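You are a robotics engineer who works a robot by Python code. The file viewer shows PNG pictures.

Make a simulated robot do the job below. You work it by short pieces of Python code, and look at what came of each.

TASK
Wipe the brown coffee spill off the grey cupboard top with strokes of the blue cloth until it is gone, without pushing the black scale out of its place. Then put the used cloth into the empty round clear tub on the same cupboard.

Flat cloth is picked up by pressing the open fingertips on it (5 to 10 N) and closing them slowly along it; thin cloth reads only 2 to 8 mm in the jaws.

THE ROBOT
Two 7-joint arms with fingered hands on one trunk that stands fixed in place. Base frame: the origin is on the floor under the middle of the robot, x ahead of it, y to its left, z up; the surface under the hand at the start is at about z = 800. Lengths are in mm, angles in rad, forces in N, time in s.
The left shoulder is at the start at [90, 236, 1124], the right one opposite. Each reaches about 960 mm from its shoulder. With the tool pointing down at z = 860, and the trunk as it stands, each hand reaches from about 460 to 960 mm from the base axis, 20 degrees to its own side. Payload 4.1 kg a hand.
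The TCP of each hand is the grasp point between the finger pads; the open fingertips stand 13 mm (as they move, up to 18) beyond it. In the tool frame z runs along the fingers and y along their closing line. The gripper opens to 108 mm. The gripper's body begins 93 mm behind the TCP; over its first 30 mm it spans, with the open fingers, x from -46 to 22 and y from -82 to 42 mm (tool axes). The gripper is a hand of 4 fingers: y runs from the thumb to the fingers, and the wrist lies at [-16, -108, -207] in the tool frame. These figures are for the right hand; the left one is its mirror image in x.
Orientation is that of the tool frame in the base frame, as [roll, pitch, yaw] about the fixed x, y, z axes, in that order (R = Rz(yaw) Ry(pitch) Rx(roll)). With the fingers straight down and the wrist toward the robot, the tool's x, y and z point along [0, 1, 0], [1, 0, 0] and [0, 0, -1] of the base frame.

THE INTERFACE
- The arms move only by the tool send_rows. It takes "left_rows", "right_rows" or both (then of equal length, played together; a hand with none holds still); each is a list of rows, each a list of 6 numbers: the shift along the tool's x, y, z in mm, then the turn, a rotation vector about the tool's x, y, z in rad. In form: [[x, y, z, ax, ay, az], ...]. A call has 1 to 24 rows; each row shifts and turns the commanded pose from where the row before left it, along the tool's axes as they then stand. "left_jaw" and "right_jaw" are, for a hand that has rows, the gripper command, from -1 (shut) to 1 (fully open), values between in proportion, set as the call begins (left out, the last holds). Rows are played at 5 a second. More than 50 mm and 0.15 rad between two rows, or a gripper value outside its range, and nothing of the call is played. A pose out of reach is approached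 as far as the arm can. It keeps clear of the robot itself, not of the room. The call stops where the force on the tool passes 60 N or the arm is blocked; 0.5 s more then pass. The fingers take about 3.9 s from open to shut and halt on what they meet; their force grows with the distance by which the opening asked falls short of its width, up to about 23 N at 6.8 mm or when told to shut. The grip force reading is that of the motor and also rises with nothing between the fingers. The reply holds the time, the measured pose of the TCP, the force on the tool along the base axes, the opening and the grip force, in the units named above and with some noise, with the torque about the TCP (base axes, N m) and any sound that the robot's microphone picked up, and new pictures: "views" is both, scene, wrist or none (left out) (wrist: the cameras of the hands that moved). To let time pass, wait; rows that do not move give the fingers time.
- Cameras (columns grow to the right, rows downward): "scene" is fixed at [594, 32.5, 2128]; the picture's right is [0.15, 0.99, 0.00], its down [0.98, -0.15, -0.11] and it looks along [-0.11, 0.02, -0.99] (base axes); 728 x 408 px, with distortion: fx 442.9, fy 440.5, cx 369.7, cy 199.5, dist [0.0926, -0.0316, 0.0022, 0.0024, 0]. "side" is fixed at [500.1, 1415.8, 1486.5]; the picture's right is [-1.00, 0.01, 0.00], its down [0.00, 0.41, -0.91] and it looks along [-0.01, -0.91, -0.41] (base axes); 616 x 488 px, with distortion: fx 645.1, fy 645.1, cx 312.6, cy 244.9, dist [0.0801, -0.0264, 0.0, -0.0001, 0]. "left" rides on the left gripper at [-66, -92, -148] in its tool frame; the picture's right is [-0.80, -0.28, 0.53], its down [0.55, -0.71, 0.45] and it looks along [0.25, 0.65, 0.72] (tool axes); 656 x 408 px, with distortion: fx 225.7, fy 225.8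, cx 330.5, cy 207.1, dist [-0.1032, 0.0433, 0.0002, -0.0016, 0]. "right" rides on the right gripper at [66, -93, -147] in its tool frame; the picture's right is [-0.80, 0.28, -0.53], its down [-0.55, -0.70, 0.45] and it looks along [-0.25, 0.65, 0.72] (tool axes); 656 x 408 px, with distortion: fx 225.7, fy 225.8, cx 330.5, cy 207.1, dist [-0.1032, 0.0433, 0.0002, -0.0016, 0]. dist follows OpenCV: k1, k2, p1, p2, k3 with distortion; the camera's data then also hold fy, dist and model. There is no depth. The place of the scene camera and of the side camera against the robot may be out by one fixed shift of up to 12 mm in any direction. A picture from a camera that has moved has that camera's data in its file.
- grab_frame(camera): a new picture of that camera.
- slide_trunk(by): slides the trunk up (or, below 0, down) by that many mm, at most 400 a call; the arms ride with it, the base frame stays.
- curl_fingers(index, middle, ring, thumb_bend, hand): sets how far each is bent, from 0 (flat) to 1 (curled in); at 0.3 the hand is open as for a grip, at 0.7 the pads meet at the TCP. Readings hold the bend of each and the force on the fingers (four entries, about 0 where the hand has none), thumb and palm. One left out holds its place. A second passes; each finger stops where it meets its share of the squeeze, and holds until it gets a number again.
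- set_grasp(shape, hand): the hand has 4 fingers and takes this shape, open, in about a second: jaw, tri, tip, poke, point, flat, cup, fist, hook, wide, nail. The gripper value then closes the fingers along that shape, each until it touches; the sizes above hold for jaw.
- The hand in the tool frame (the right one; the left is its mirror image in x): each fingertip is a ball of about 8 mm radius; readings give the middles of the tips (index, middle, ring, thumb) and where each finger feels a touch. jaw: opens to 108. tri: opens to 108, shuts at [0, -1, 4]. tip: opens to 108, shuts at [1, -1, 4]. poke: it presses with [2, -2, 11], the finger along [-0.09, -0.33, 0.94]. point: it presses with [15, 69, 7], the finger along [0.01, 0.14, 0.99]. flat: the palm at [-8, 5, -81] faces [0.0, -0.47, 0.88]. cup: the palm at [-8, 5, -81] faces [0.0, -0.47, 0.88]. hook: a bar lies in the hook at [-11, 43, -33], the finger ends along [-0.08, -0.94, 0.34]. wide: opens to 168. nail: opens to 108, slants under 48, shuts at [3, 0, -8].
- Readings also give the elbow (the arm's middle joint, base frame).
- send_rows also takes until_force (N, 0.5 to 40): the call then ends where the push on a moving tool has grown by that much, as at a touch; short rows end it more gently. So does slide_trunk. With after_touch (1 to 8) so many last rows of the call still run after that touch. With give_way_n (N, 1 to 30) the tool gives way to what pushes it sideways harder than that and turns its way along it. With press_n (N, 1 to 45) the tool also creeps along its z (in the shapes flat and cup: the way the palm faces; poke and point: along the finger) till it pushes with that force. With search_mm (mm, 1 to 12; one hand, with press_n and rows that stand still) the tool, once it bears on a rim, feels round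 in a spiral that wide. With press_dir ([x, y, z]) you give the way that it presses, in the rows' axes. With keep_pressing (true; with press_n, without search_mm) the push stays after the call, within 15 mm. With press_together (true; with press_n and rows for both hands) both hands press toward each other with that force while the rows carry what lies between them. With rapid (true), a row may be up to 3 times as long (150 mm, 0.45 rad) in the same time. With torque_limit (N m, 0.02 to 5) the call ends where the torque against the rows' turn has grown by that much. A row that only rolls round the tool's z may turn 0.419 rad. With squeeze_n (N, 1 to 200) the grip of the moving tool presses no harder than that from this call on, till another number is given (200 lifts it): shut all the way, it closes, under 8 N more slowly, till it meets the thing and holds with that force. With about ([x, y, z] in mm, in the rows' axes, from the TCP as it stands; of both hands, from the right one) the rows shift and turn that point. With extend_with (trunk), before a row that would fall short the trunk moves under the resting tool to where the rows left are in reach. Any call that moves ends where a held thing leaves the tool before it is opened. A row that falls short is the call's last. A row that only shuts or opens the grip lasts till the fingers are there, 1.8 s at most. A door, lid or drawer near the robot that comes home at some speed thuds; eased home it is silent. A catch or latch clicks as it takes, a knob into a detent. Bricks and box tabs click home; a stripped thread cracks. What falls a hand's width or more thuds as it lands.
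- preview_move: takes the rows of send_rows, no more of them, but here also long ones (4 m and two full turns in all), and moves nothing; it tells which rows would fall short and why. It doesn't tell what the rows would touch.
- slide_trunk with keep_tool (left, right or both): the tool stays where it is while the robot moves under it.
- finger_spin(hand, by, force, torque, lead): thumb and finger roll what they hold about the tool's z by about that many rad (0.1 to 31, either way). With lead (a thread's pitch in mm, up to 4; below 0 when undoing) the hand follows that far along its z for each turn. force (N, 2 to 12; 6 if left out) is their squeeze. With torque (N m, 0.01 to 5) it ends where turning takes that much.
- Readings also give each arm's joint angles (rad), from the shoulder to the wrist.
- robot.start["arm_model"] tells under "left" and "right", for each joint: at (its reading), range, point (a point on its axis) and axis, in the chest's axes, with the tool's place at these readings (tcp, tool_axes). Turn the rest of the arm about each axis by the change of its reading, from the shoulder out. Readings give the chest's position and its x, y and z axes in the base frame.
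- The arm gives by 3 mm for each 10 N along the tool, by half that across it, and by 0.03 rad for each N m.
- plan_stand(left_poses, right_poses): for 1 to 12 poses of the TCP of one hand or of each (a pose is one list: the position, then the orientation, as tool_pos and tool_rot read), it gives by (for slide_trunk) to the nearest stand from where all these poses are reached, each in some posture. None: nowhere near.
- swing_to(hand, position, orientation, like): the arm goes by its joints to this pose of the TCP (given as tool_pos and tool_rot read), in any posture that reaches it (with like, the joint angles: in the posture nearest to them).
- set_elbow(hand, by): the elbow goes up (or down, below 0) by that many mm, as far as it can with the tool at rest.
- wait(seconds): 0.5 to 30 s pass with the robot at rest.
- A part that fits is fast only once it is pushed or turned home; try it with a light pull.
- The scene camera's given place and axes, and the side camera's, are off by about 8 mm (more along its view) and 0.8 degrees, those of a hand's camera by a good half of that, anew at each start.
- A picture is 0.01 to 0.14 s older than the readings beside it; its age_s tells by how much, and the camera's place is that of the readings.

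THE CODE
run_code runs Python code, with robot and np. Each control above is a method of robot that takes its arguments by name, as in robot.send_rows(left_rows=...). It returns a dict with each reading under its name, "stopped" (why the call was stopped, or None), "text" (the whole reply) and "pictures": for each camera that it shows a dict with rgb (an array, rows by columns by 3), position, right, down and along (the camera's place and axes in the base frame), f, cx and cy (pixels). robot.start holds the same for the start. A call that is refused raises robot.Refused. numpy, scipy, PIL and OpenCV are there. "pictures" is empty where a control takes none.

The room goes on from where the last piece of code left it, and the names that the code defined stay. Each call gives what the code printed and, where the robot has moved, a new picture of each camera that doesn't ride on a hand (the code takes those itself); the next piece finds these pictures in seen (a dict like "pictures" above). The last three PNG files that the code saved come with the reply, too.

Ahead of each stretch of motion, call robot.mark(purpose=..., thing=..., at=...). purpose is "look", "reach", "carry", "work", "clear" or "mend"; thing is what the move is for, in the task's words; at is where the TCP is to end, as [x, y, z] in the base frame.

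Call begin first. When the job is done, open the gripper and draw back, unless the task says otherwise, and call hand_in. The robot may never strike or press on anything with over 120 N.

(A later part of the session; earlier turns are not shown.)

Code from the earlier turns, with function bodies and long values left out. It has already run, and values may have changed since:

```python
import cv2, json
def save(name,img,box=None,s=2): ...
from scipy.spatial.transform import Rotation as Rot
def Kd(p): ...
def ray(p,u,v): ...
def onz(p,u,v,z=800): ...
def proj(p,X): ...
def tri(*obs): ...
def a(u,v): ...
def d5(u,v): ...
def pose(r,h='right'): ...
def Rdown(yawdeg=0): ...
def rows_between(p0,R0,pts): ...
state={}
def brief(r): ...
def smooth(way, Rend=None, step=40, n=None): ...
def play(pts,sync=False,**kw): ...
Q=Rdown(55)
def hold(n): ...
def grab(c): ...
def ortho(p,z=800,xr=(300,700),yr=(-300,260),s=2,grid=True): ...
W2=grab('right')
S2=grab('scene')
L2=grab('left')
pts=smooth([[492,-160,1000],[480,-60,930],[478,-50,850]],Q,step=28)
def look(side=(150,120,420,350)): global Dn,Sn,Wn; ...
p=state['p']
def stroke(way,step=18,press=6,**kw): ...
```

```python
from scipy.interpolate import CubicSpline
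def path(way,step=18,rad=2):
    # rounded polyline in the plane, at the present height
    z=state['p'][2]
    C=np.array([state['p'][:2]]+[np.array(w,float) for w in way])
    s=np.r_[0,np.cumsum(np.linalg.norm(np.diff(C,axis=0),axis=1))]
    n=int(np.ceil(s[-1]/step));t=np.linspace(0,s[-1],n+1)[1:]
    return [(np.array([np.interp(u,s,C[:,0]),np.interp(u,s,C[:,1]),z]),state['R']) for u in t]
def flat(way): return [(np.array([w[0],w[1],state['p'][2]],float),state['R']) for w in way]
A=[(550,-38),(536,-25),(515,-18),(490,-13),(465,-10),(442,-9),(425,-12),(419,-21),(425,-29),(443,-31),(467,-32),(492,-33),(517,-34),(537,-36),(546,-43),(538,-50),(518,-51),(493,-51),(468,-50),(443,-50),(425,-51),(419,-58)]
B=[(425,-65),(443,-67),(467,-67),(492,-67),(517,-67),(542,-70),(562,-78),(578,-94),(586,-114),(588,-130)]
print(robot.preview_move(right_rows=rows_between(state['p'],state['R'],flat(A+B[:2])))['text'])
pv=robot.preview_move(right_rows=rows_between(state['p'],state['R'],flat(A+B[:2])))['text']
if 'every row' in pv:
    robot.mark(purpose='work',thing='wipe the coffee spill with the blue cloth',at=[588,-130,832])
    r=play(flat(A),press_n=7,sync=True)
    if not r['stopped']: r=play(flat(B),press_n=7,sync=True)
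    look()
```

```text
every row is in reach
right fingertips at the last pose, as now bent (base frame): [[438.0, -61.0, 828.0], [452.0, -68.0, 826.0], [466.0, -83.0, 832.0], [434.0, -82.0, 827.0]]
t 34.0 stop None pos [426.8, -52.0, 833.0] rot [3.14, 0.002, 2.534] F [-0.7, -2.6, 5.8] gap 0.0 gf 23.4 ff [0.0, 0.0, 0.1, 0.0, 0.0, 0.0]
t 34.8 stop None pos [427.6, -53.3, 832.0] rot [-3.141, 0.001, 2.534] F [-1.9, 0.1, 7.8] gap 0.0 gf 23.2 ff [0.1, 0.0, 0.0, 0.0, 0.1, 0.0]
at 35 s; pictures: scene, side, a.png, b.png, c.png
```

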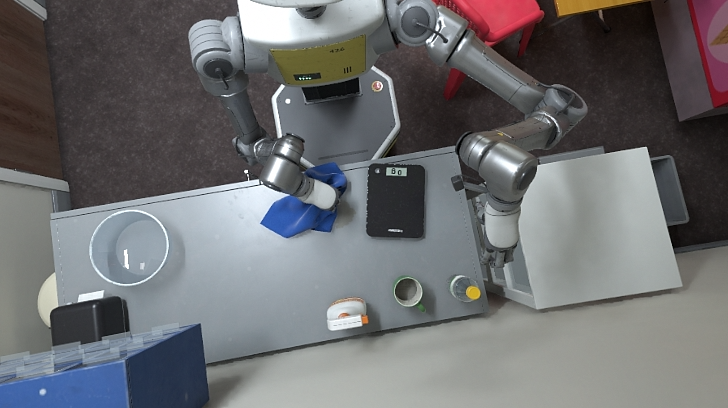

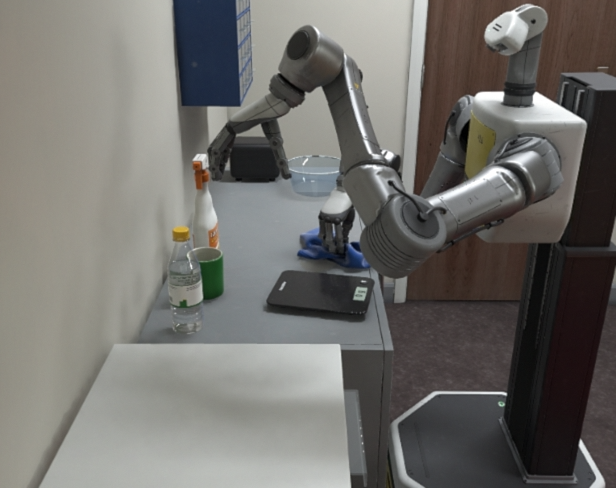

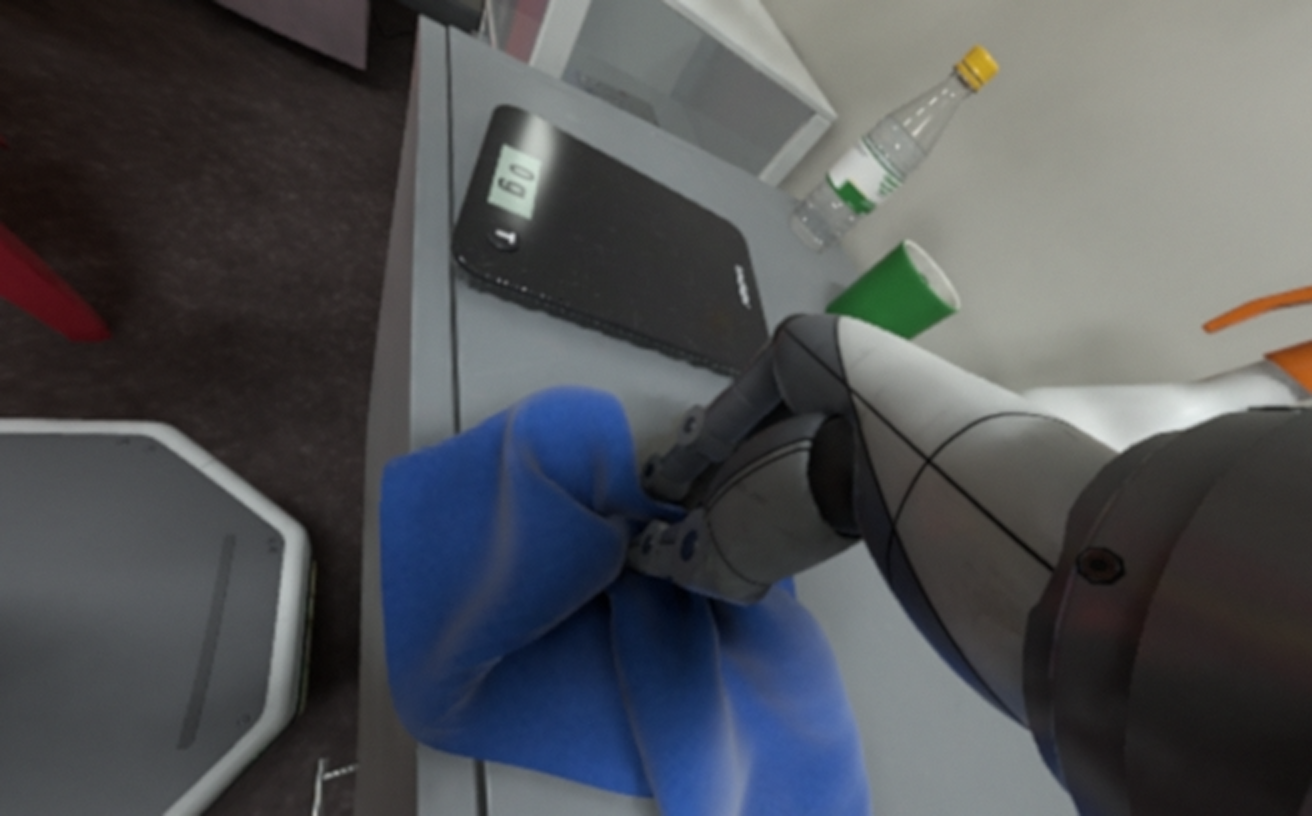

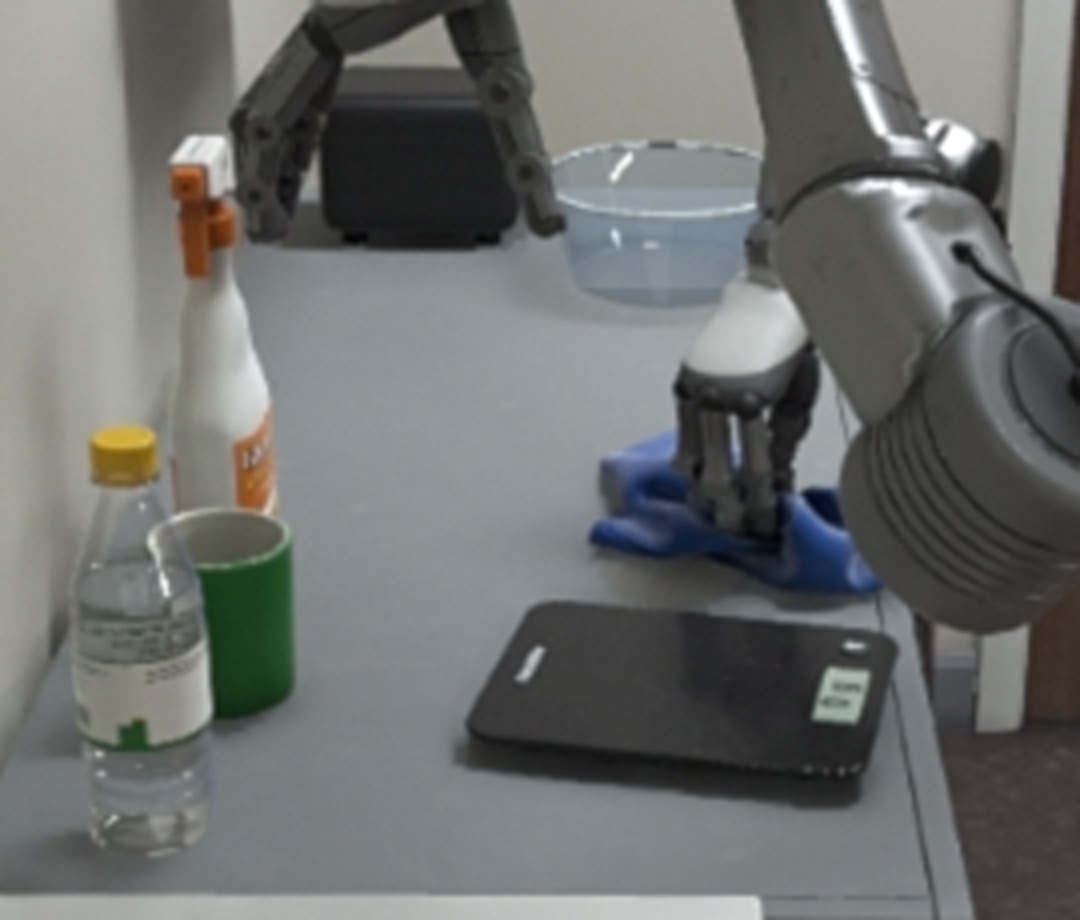

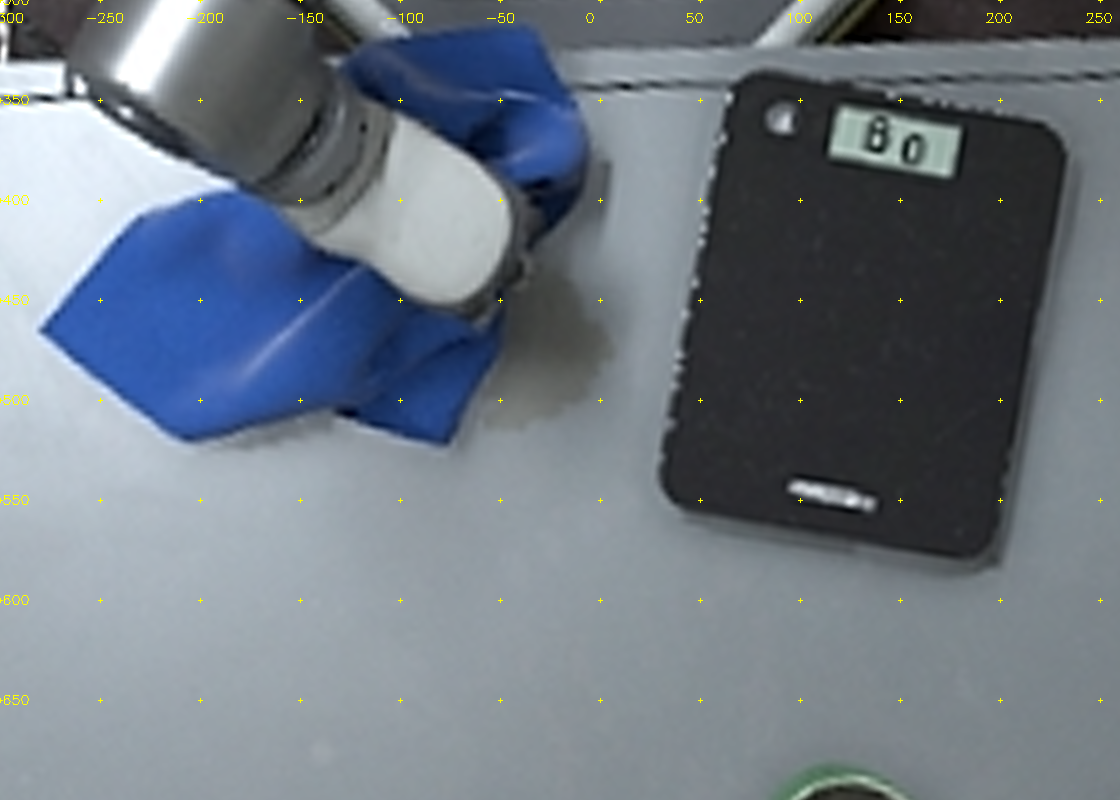

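```python
def txt(r): print('\n'.join(l for l in r['text'].split('\n') if not l.startswith('left')))
txt(state['r'])
save('a.png',Sn['rgb'],(150,20,450,260),4)
```

```text
time_s: 34.8
right_tool_pos: [427.6, -53.3, 832.0]
right_tool_rot: [-3.141, 0.001, 2.534]
right_ft_force: [-1.9, 0.1, 7.8]
right_wrist_torque: [-0.1, 0.05, -0.07]
right_finger_gap: 0.0
right_finger_force: 23.2
right_shape: jaw
right_bend: [0.7, 0.69, 0.71, 0.69]
right_finger forces: [0.1, 0.0, 0.0, 0.0, 0.1, 0.0]
right_fingertips: [[8.6, 3.2, 5.1], [-6.1, 5.3, 5.7], [-26.9, 1.2, 0.2], [-0.6, -16.0, 5.0]]
right_joint angles: [0.316, 0.115, -0.482, 2.519, 0.51, -2.019, 0.04]
right_elbow: [217.1, -261.7, 757.2]
right hand out of reach, approached as far as the arm can: row 1 (row 1: joint 4, 6 at its end (1 is at the shoulder); short by 10.0 mm and 0.0 rad)
right joints allow a turn about the tool's z of: [0.0, -4.189]
trunk travel left (down, up): [-619.0, 321.0]
chest position: [3.6, 1.9, 1110.9]
chest axes: [[1.0, 0.0001, -0.0029], [-0.0001, 1.0, -0.0015], [0.0029, 0.0015, 1.0]]
at 35 s; pictures: a.png
```

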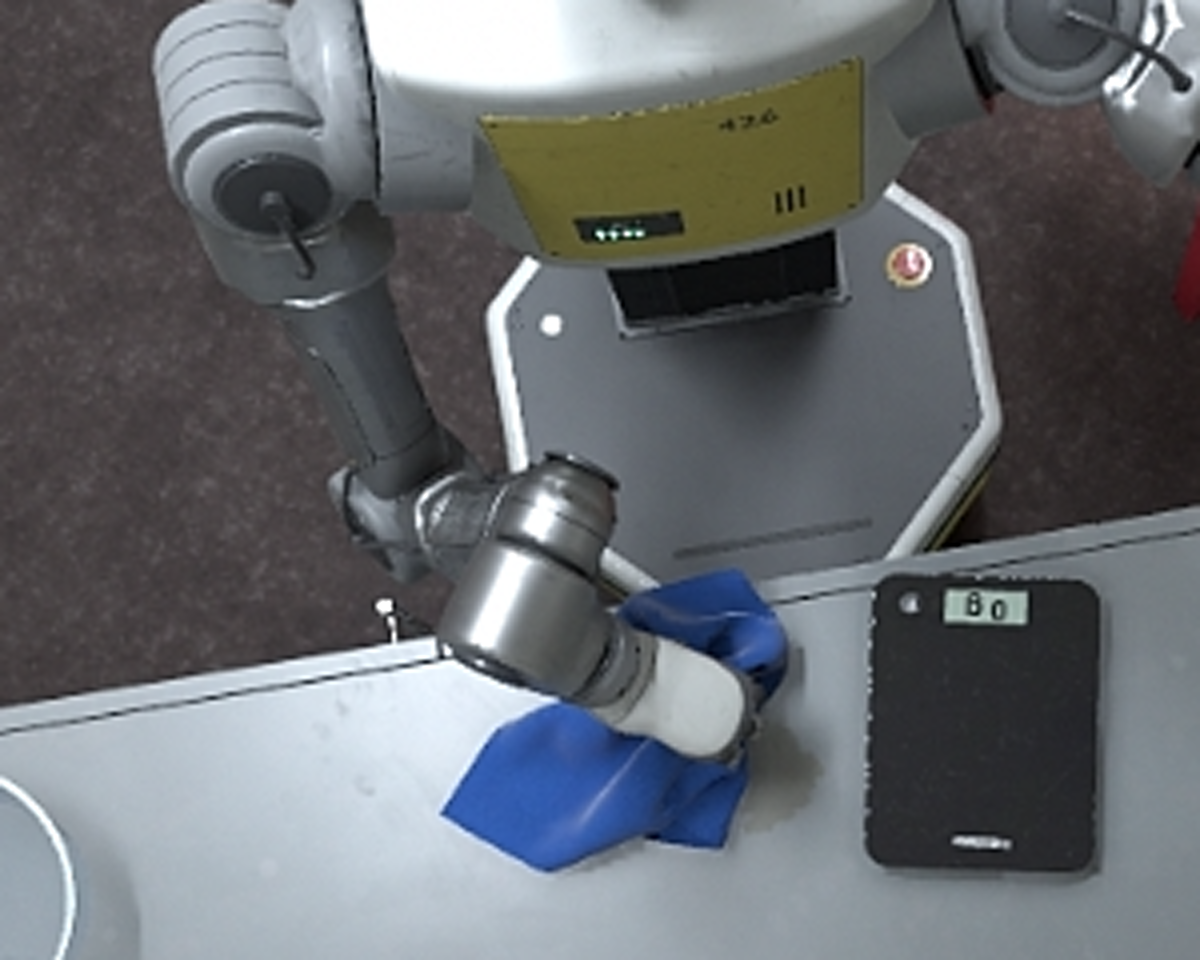

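```python
M=robot.start['arm_model']['right']
def fk(q,chest):
    R=Rot.identity();t=np.zeros(3);pts=[];axs=[]
    for i in range(7):
        p=np.array(M['point'][i]);ax=np.array(M['axis'][i]);pts.append(R.apply(p)+t);axs.append(R.apply(ax))
        Ri=Rot.from_rotvec(ax*(q[i]-M['at'][i]))
        t=R.apply(p-Ri.apply(p))+t;R=R*Ri
    return R.apply(M['tcp'])+t+chest, R*Rot.from_matrix(np.array(M['tool_axes']).T), np.array(pts)+chest,np.array(axs)
r=state['r'];q0=np.array(r['right_joint angles']);ch=np.array(r['chest position'])
T,Rr,J,AX=fk(q0,ch);print(T,Rr.as_euler('xyz'),J)
from scipy.optimize import least_squares
def ik(p,R,q,chest,ez=None,w=1):
    def f(x):
        T,Rr,J,_=fk(x,chest)
        return np.r_[T-p,300*(R.inv()*Rr).as_rotvec(),(J[3,2]-ez) if ez is not None else 0,w*(x-q)]
    return least_squares(f,q).x
def clear(J):
    # distance of link axes to the cupboard (x>343, z<800)
    d=[]
    for a_,b_ in ((2,3),(3,4),(4,5)):
        P_=J[a_]+np.linspace(0,1,20)[:,None]*(J[b_]-J[a_])
        d.append(np.hypot(np.maximum(343-P_[:,0],0),np.maximum(P_[:,2]-800,0)).min())
    return np.round(d)
np.set_printoptions(precision=2,suppress=True,linewidth=160)
q=q0.copy();print('elbow up')
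for ez in range(760,1100,30):
    q=ik(T,Rr,q,ch,ez);_,_,J,_=fk(q,ch);print(ez,q,J[3].round(),clear(J))
q=q0.copy();print('trunk up')
for dz in range(0,301,30):
    q=ik(T,Rr,q,ch+[0,0,dz]);_,_,J,_=fk(q,ch+[0,0,dz]);print(dz,q,J[3].round(),clear(J))
```

```text
[425.  -52.7 834.5] [3.1 0.  2.5] [[  68.9 -163.9 1111.5]
 [  75.6 -237.2 1112.6]
 [ 111.2 -248.7 1004. ]
 [ 219.8 -258.5  757.1]
 [ 269.9 -204.5  839.1]
 [ 374.9 -150.9 1040.9]
 [ 394.1 -123.7  997.3]]
elbow up
760 [ 0.33  0.15 -0.5   2.52  0.53 -1.99  0.08] [ 224. -272.  760.] [119.  81.  81.]
790 [ 0.4   0.37 -0.61  2.54  0.64 -1.83  0.28] [ 253. -348.  790.] [90. 74. 78.]
820 [ 0.47  0.51 -0.7   2.55  0.68 -1.71  0.4 ] [ 273. -391.  820.] [73. 71. 86.]
850 [ 0.53  0.62 -0.78  2.56  0.7  -1.61  0.5 ] [ 289. -421.  850.] [ 74.  74. 100.]
880 [ 0.6   0.7  -0.86  2.56  0.71 -1.52  0.58] [ 303. -444.  880.] [ 89.  89. 117.]
910 [ 0.67  0.78 -0.95  2.57  0.71 -1.43  0.65] [ 316. -461.  910.] [113. 113. 136.]
940 [ 0.74  0.84 -1.04  2.57  0.7  -1.35  0.72] [ 328. -474.  940.] [141. 141. 155.]
970 [ 0.82  0.9  -1.14  2.57  0.68 -1.27  0.79] [ 338. -483.  970.] [170. 170. 175.]
1000 [ 0.91  0.95 -1.24  2.57  0.66 -1.2   0.86] [ 348. -489. 1000.] [200. 195. 195.]
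1030 [ 1.    0.99 -1.35  2.57  0.63 -1.12  0.93] [ 358. -492. 1030.] [230. 214. 214.]
1060 [ 1.1   1.01 -1.47  2.56  0.59 -1.05  1.01] [ 366. -492. 1060.] [260. 234. 234.]
1090 [ 1.21  1.03 -1.6   2.56  0.54 -0.98  1.09] [ 374. -488. 1090.] [290. 254. 241.]
trunk up
0 [ 0.32  0.12 -0.48  2.52  0.51 -2.02  0.04] [ 220. -258.  757.] [123.  83.  83.]
30 [ 0.25  0.14 -0.52  2.48  0.46 -1.92 -0.01] [ 193. -270.  778.] [150. 105. 105.]
60 [ 0.18  0.16 -0.54  2.44  0.43 -1.82 -0.06] [ 169. -279.  802.] [174. 128. 127.]
90 [ 0.12  0.18 -0.57  2.39  0.4  -1.73 -0.11] [ 147. -286.  828.] [198. 150. 147.]
120 [ 0.08  0.19 -0.58  2.33  0.37 -1.63 -0.15] [ 127. -292.  855.] [223. 172. 166.]
150 [ 0.03  0.2  -0.59  2.28  0.36 -1.54 -0.19] [ 110. -296.  884.] [247. 193. 183.]
180 [ 0.    0.21 -0.6   2.21  0.34 -1.45 -0.22] [  96. -298.  913.] [271. 213. 198.]
210 [-0.03  0.21 -0.61  2.14  0.34 -1.36 -0.26] [  85. -300.  943.] [295. 232. 211.]
240 [-0.05  0.21 -0.62  2.07  0.33 -1.28 -0.29] [  77. -300.  973.] [317. 251. 221.]
270 [-0.06  0.21 -0.62  1.99  0.33 -1.2  -0.32] [  71. -299. 1002.] [339. 269. 230.]
300 [-0.07  0.2  -0.63  1.91  0.34 -1.11 -0.35] [  68. -297. 1032.] [360. 286. 236.]
at 35 s; pictures: none, as the robot has not moved
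```

```python
robot.mark(purpose='work',thing='wipe the coffee spill with the blue cloth (trunk up for elbow room)',at=[428,-53,832])
r=robot.slide_trunk(by=200,keep_tool='right')
txt(r);state['r']=r;state['p']=pose(r)[0]
look()
```

```text
time_s: 38.5
right_tool_pos: [426.3, -53.4, 833.0]
right_tool_rot: [3.141, 0.002, 2.533]
right_ft_force: [1.2, 1.4, 6.4]
right_wrist_torque: [-0.05, 0.0, -0.02]
right_finger_gap: 0.0
right_finger_force: 23.1
right_shape: jaw
right_bend: [0.7, 0.69, 0.71, 0.69]
right_finger forces: [0.0, 0.0, 0.0, 0.0, 0.0, 0.0]
right_fingertips: [[8.6, 3.2, 5.1], [-6.1, 5.3, 5.7], [-26.9, 1.2, 0.2], [-0.6, -16.0, 5.0]]
right_joint angles: [-0.021, 0.201, -0.604, 2.168, 0.335, -1.401, -0.251]
right_elbow: [86.3, -298.3, 932.6]
trunk travel left (down, up): [-819.0, 121.0]
chest position: [3.8, 2.8, 1309.6]
chest axes: [[1.0, 0.0, -0.0028], [0.0, 1.0, -0.0012], [0.0028, 0.0012, 1.0]]
at 38 s; pictures: scene, side, a.png, b.png, c.png
```

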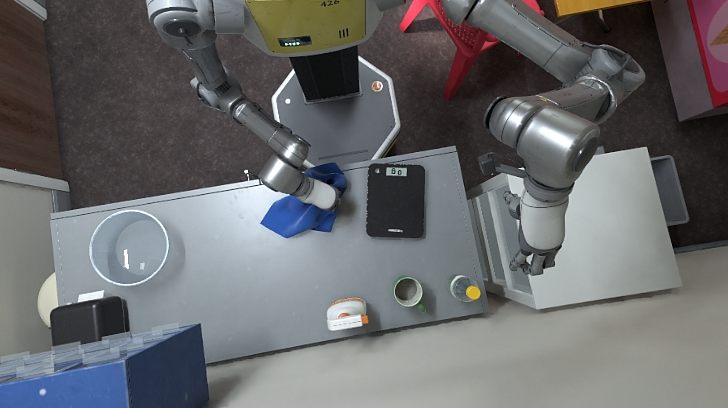

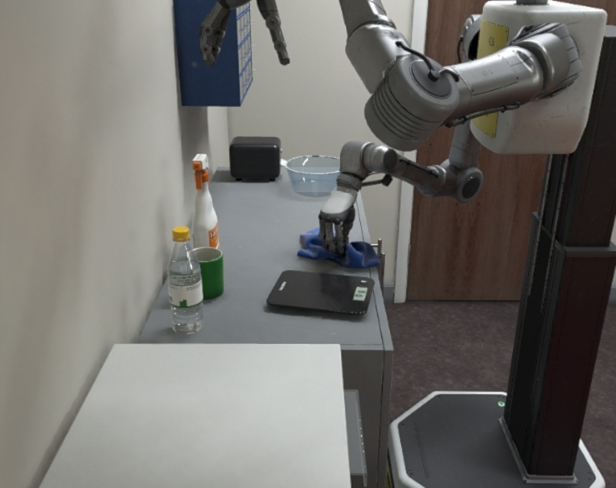

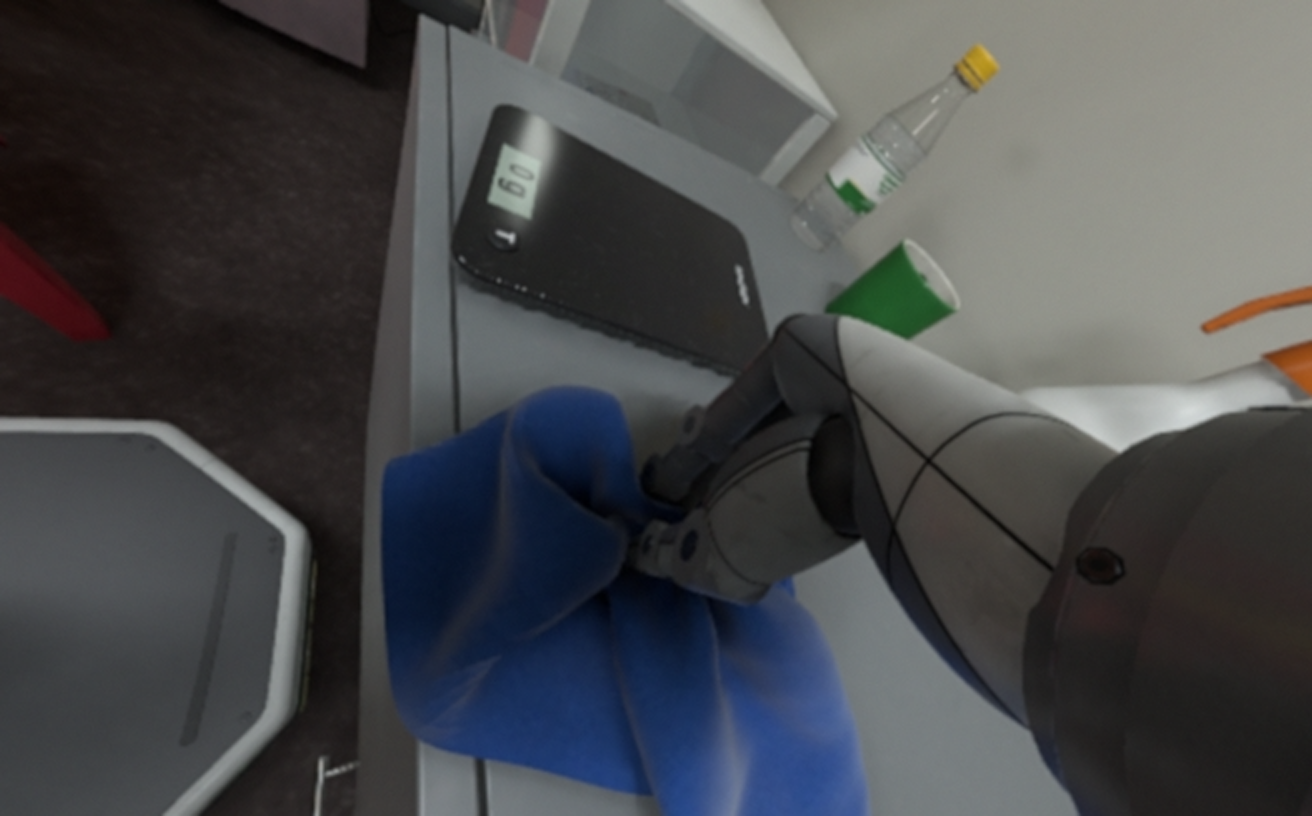

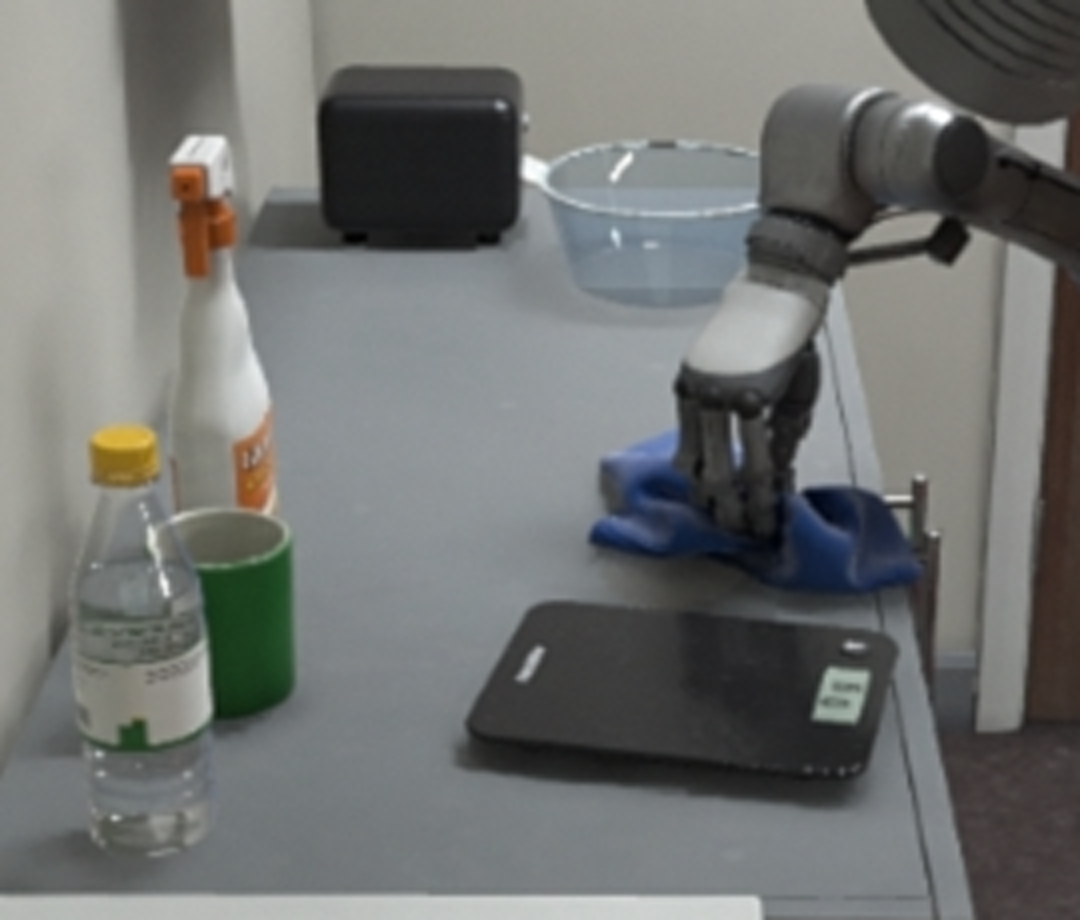

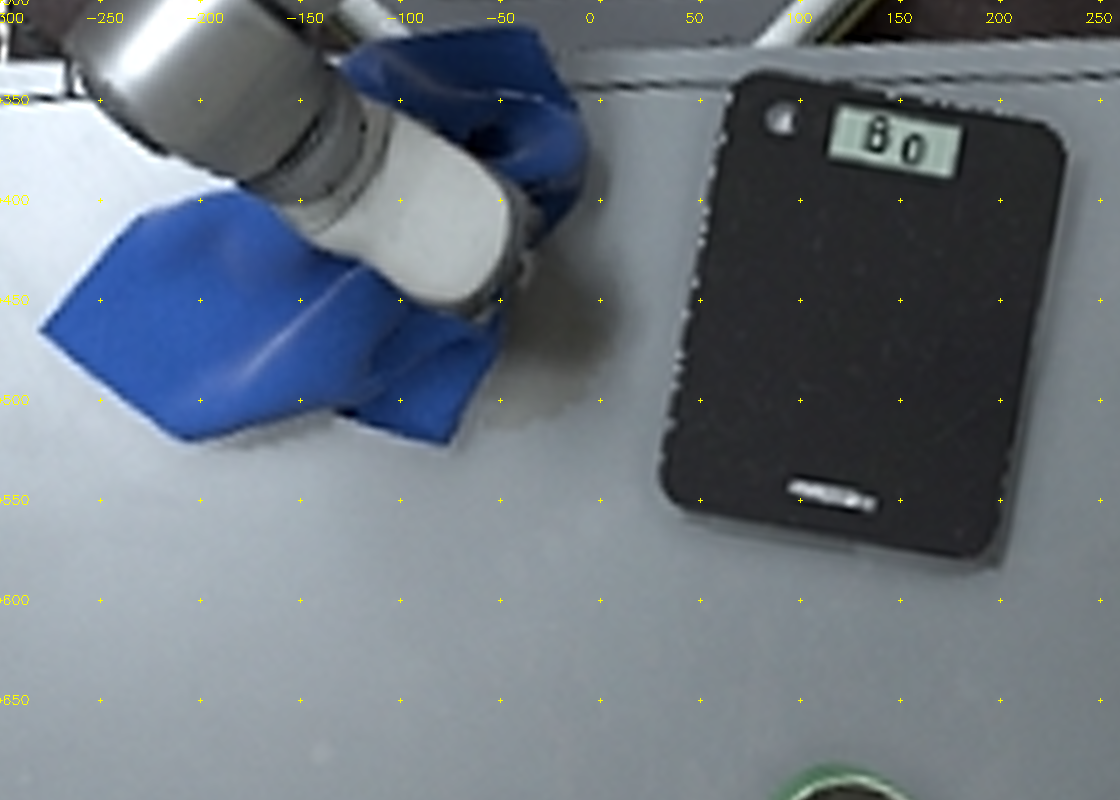

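```python
A=[(440,-55),(462,-55),(487,-55),(512,-54),(533,-52),(544,-46),(536,-39),(515,-37),(490,-36),(465,-35),(442,-34),(427,-31),(422,-24),(430,-17),(448,-15),(472,-16),(497,-17),(520,-19),(538,-20),(544,-18)]
pts=flat(A)
pts=[(p,Rdown(55+22*min(1,(i+1)/8))) for i,(p,_) in enumerate(pts)]
B=[(535,-10),(515,-4),(491,0),(467,2),(445,2),(429,-2),(422,-12),(430,-22),(450,-26),(475,-28),(500,-30),(525,-33),(550,-42),(572,-58),(588,-78),(596,-95)]
pv=robot.preview_move(right_rows=rows_between(state['p'],state['R'],pts))['text'];print(pv)
if 'every row' in pv:
    robot.mark(purpose='work',thing='wipe the coffee spill with the blue cloth',at=[596,-95,830])
    r=play(pts,press_n=12,sync=True);print(r['right_elbow'],'out of reach' in r['text'])
    if not r['stopped'] and 'out of reach' not in r['text']: r=play(flat(B),press_n=12,sync=True)
    txt(r);look()
```

```text
every row is in reach
right fingertips at the last pose, as now bent (base frame): [[536.0, -15.0, 826.0], [551.0, -16.0, 825.0], [571.0, -24.0, 831.0], [541.0, -35.0, 826.0]]
t 43.0 stop None pos [543.2, -19.4, 830.7] rot [-3.137, -0.002, 2.912] F [-5.1, -1.1, 10.8] gap 0.0 gf 22.8 ff [0.0, 0.1, 0.0, 0.0, 0.0, 0.0]
[246.8, -309.3, 975.2] False
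t 46.7 stop None pos [596.4, -90.8, 829.6] rot [-3.14, -0.003, 2.914] F [-1.4, 3.5, 10.3] gap 0.0 gf 22.9 ff [0.0, 0.0, 0.0, 0.1, 0.0, 0.0]
time_s: 46.7
right_tool_pos: [596.4, -90.8, 829.6]
right_tool_rot: [-3.14, -0.003, 2.914]
right_ft_force: [-1.4, 3.5, 10.3]
right_wrist_torque: [-0.06, 0.04, -0.1]
right_finger_gap: 0.0
right_finger_force: 22.9
right_shape: jaw
right_bend: [0.7, 0.69, 0.72, 0.69]
right_finger forces: [0.0, 0.0, 0.0, 0.1, 0.0, 0.0]
right_fingertips: [[9.1, 4.2, 5.3], [-7.3, 4.5, 5.9], [-26.9, 1.2, 0.2], [-0.4, -15.0, 4.3]]
right_joint angles: [0.476, 0.391, -0.534, 1.649, 0.986, -1.304, -0.658]
right_elbow: [279.8, -353.2, 1006.9]
right joints allow a turn about the tool's z of: [1.571, -2.793]
trunk travel left (down, up): [-819.0, 121.0]
chest position: [3.1, 1.0, 1310.5]
chest axes: [[1.0, 0.0002, -0.0028], [-0.0002, 1.0, -0.0011], [0.0028, 0.0011, 1.0]]
at 47 s; pictures: scene, side, a.png, b.png, c.png
```

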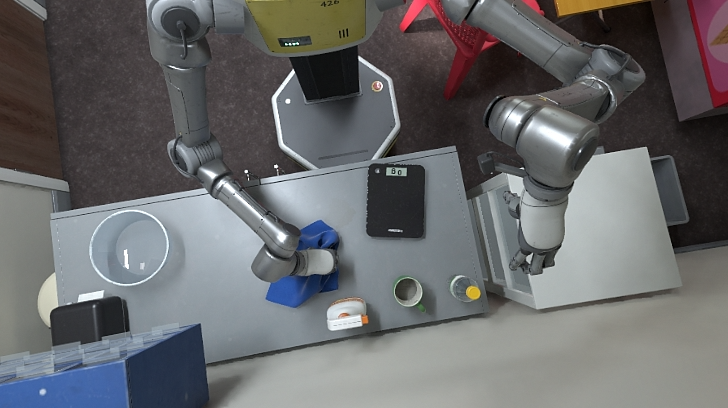

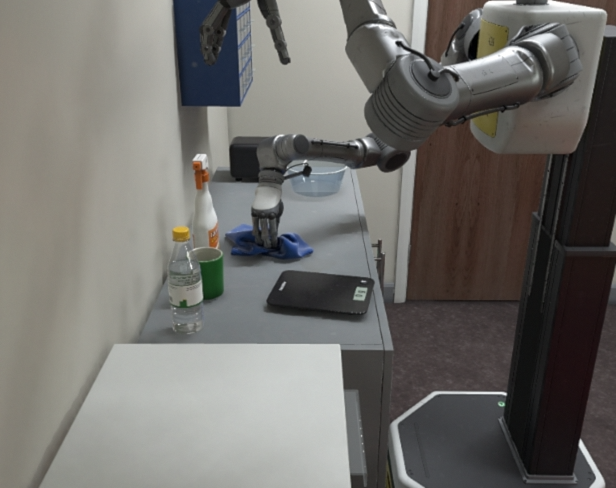

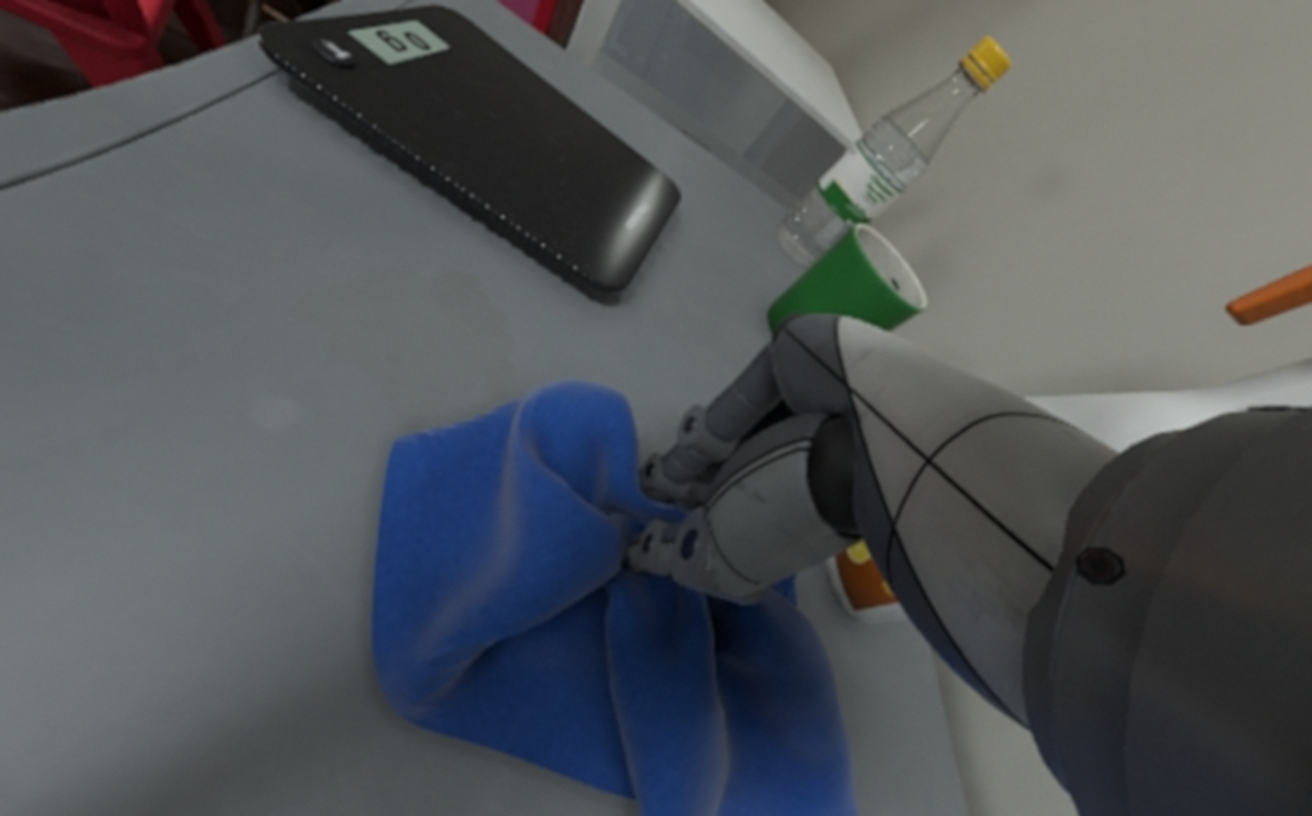

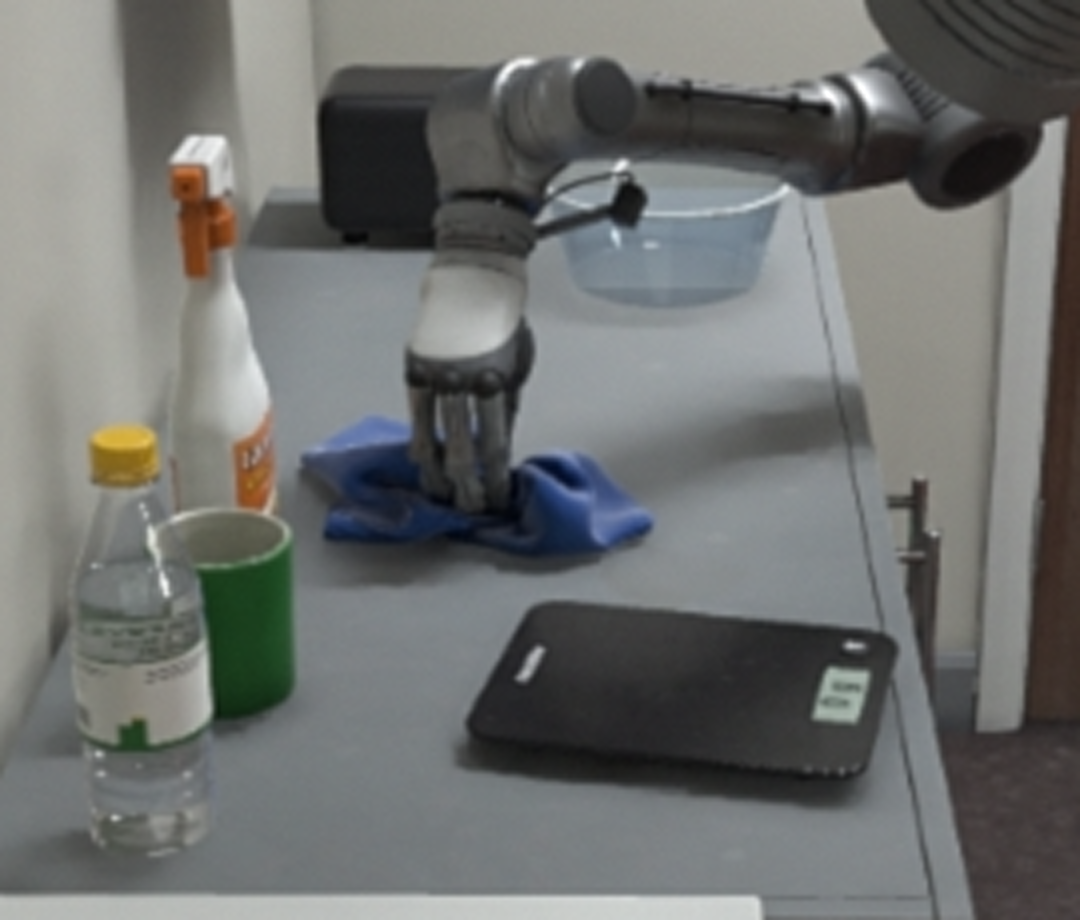

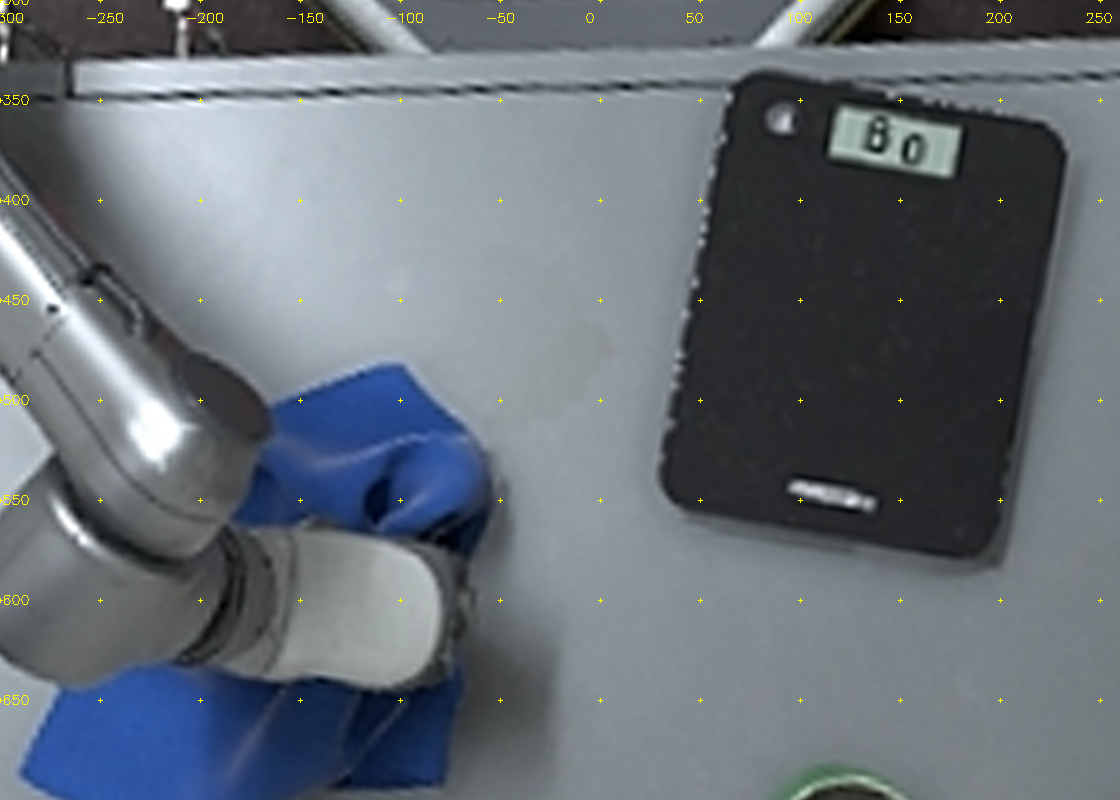

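```python
def avg(c,n=6):
    ps=[grab(c) for _ in range(n)];p=dict(ps[-1]);p['rgb']=np.mean([x['rgb'].astype('f4') for x in ps],0);return p
def film(p):
    o=ortho(p,xr=(330,650),yr=(-200,100),grid=False)
    o=cv2.GaussianBlur(o,(0,0),2.5)
    c=np.log((o[...,0].clip(0)+1)/(o[...,2].clip(0)+1))
    ref=np.median(c[100:160,250:440])
    im=cv2.applyColorMap(np.clip((c-ref+0.03)/0.12*255,0,255).astype('u1'),cv2.COLORMAP_VIRIDIS)[...,::-1].copy()
    for gx in range(350,650,50):
        cv2.putText(im,str(gx),(2,(gx-330)*2+4),0,.45,(255,255,255),1)
        for gy in range(-150,100,50): cv2.drawMarker(im,((gy+200)*2,(gx-330)*2),(255,255,255),0,5,1)
    for gy in range(-150,100,50): cv2.putText(im,str(gy),((gy+200)*2-15,14),0,.45,(255,255,255),1)
    print(np.round(1000*(c[260:320,240:440].mean(0)[::20]-ref)))
    return im
def filmcheck():
    w=avg('right');s=avg('scene')
    save('a.png',np.hstack([film(w),film(s)]),s=1);save('b.png',w['rgb'].astype('u1'));save('c.png',ortho(s).clip(0,255).astype('u1'),s=1)
filmcheck()
```

```text
[-3.  5. 21. 22. 20. 23. 29. 28. 17. -3.]
[ 8. 15. 17. 19. 24. 26. 30. 33. 22.  4.]
at 47 s; pictures: a.png, b.png, c.png
```

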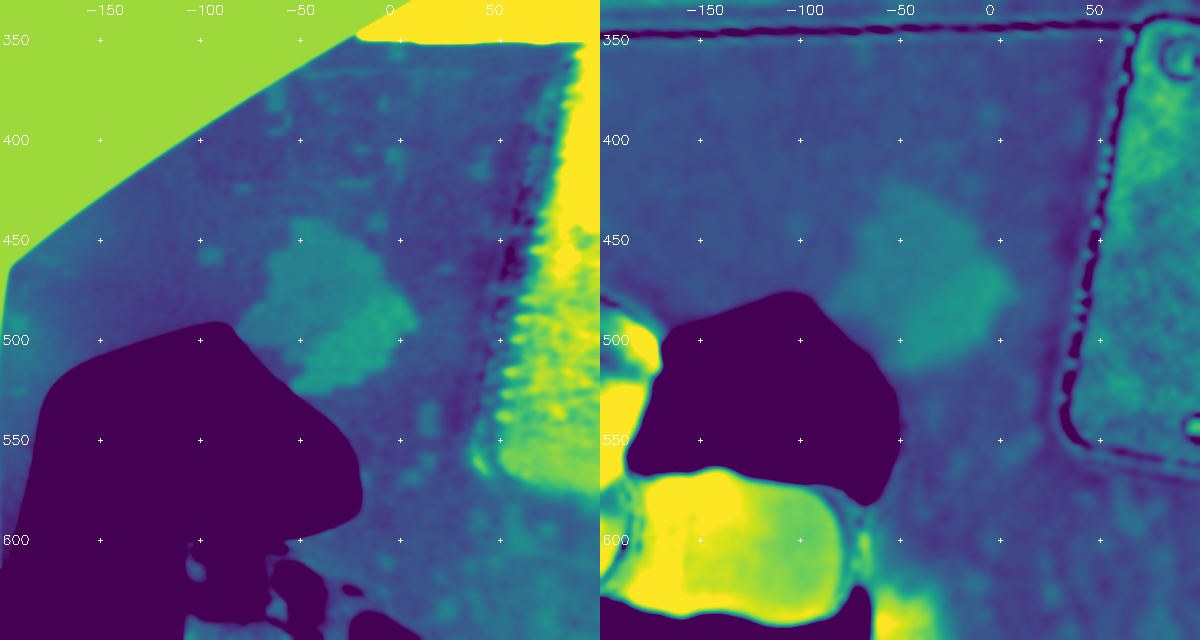

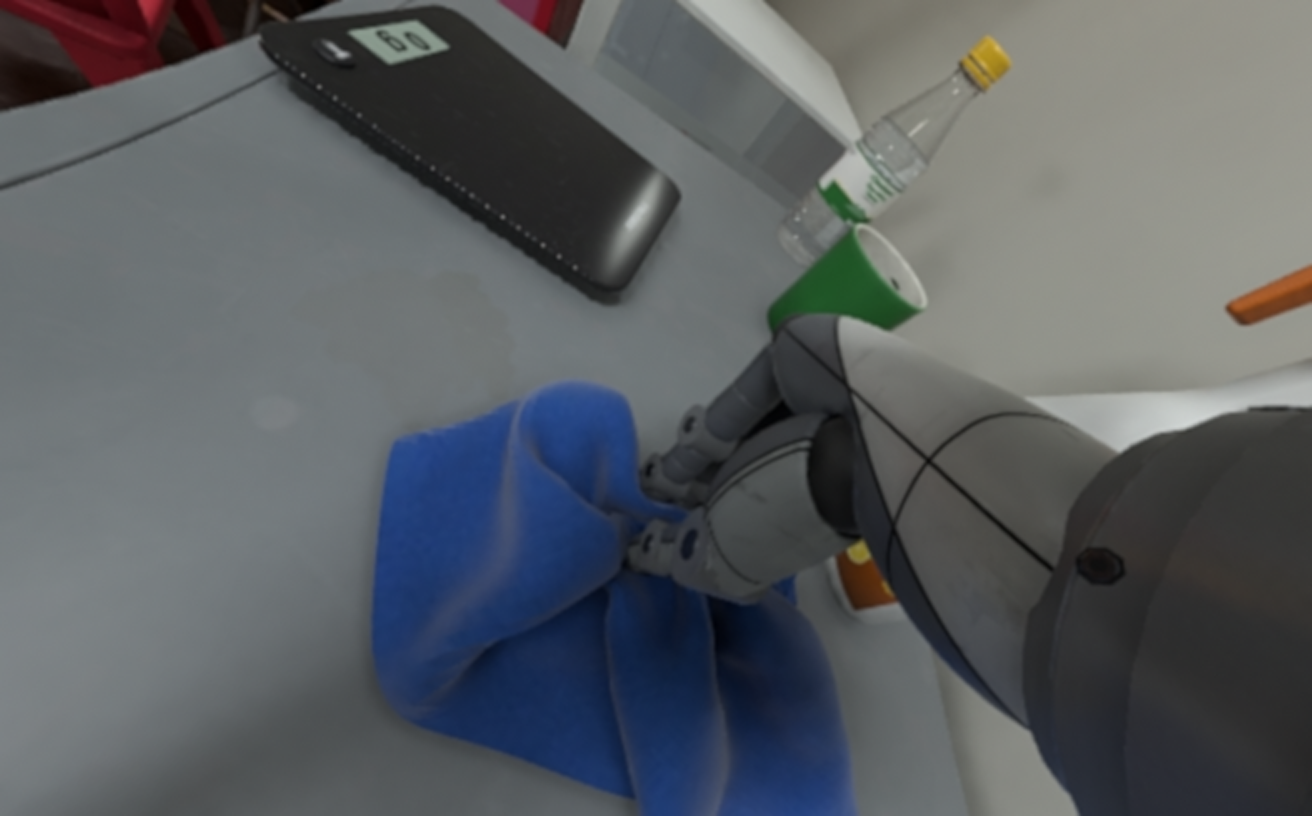

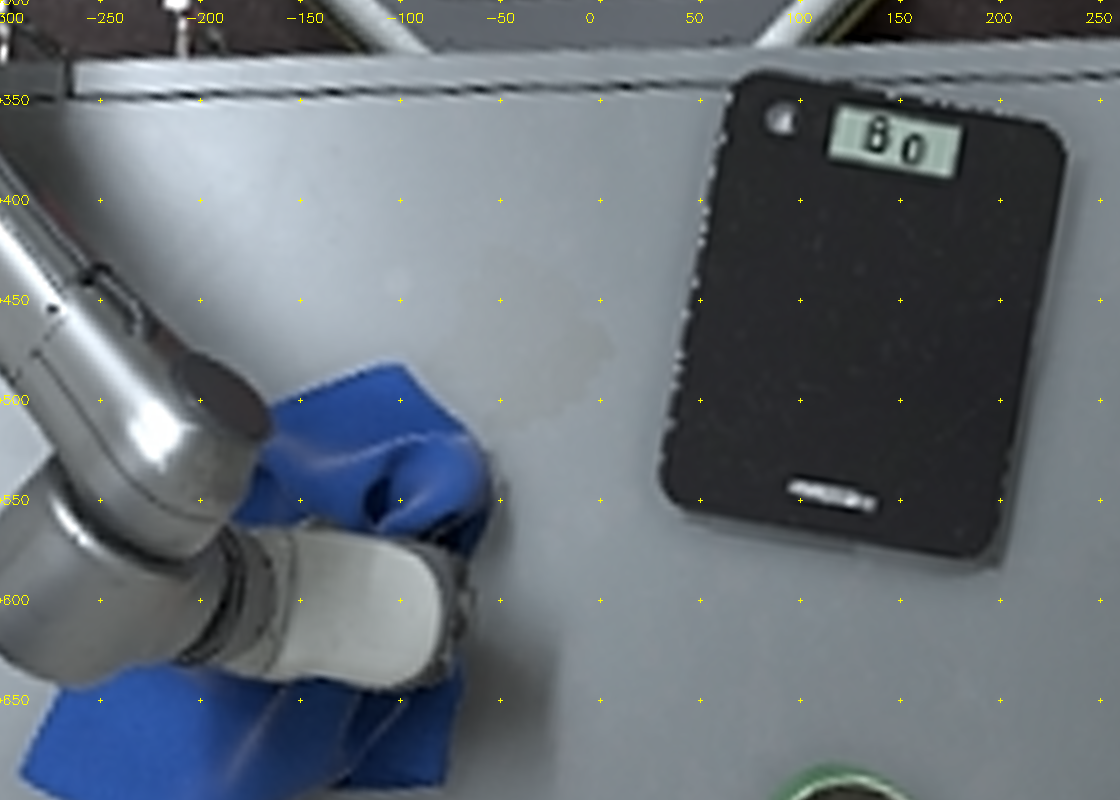

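```python
r=robot.wait(seconds=4);brief(r)
filmcheck()
```

```text
t 50.7 stop None pos [596.4, -90.8, 829.5] rot [-3.14, -0.003, 2.912] F [-1.7, 3.9, 10.2] gap 0.0 gf 23.0 ff [0.1, 0.0, 0.1, 0.1, 0.0, 0.0]
[-4. -1.  7.  8. 10. 12. 16. 19. 12. -4.]
[ 5.  7.  7.  9. 11. 16. 21. 22. 15.  5.]
at 51 s; pictures: scene, side, a.png, b.png, c.png
```

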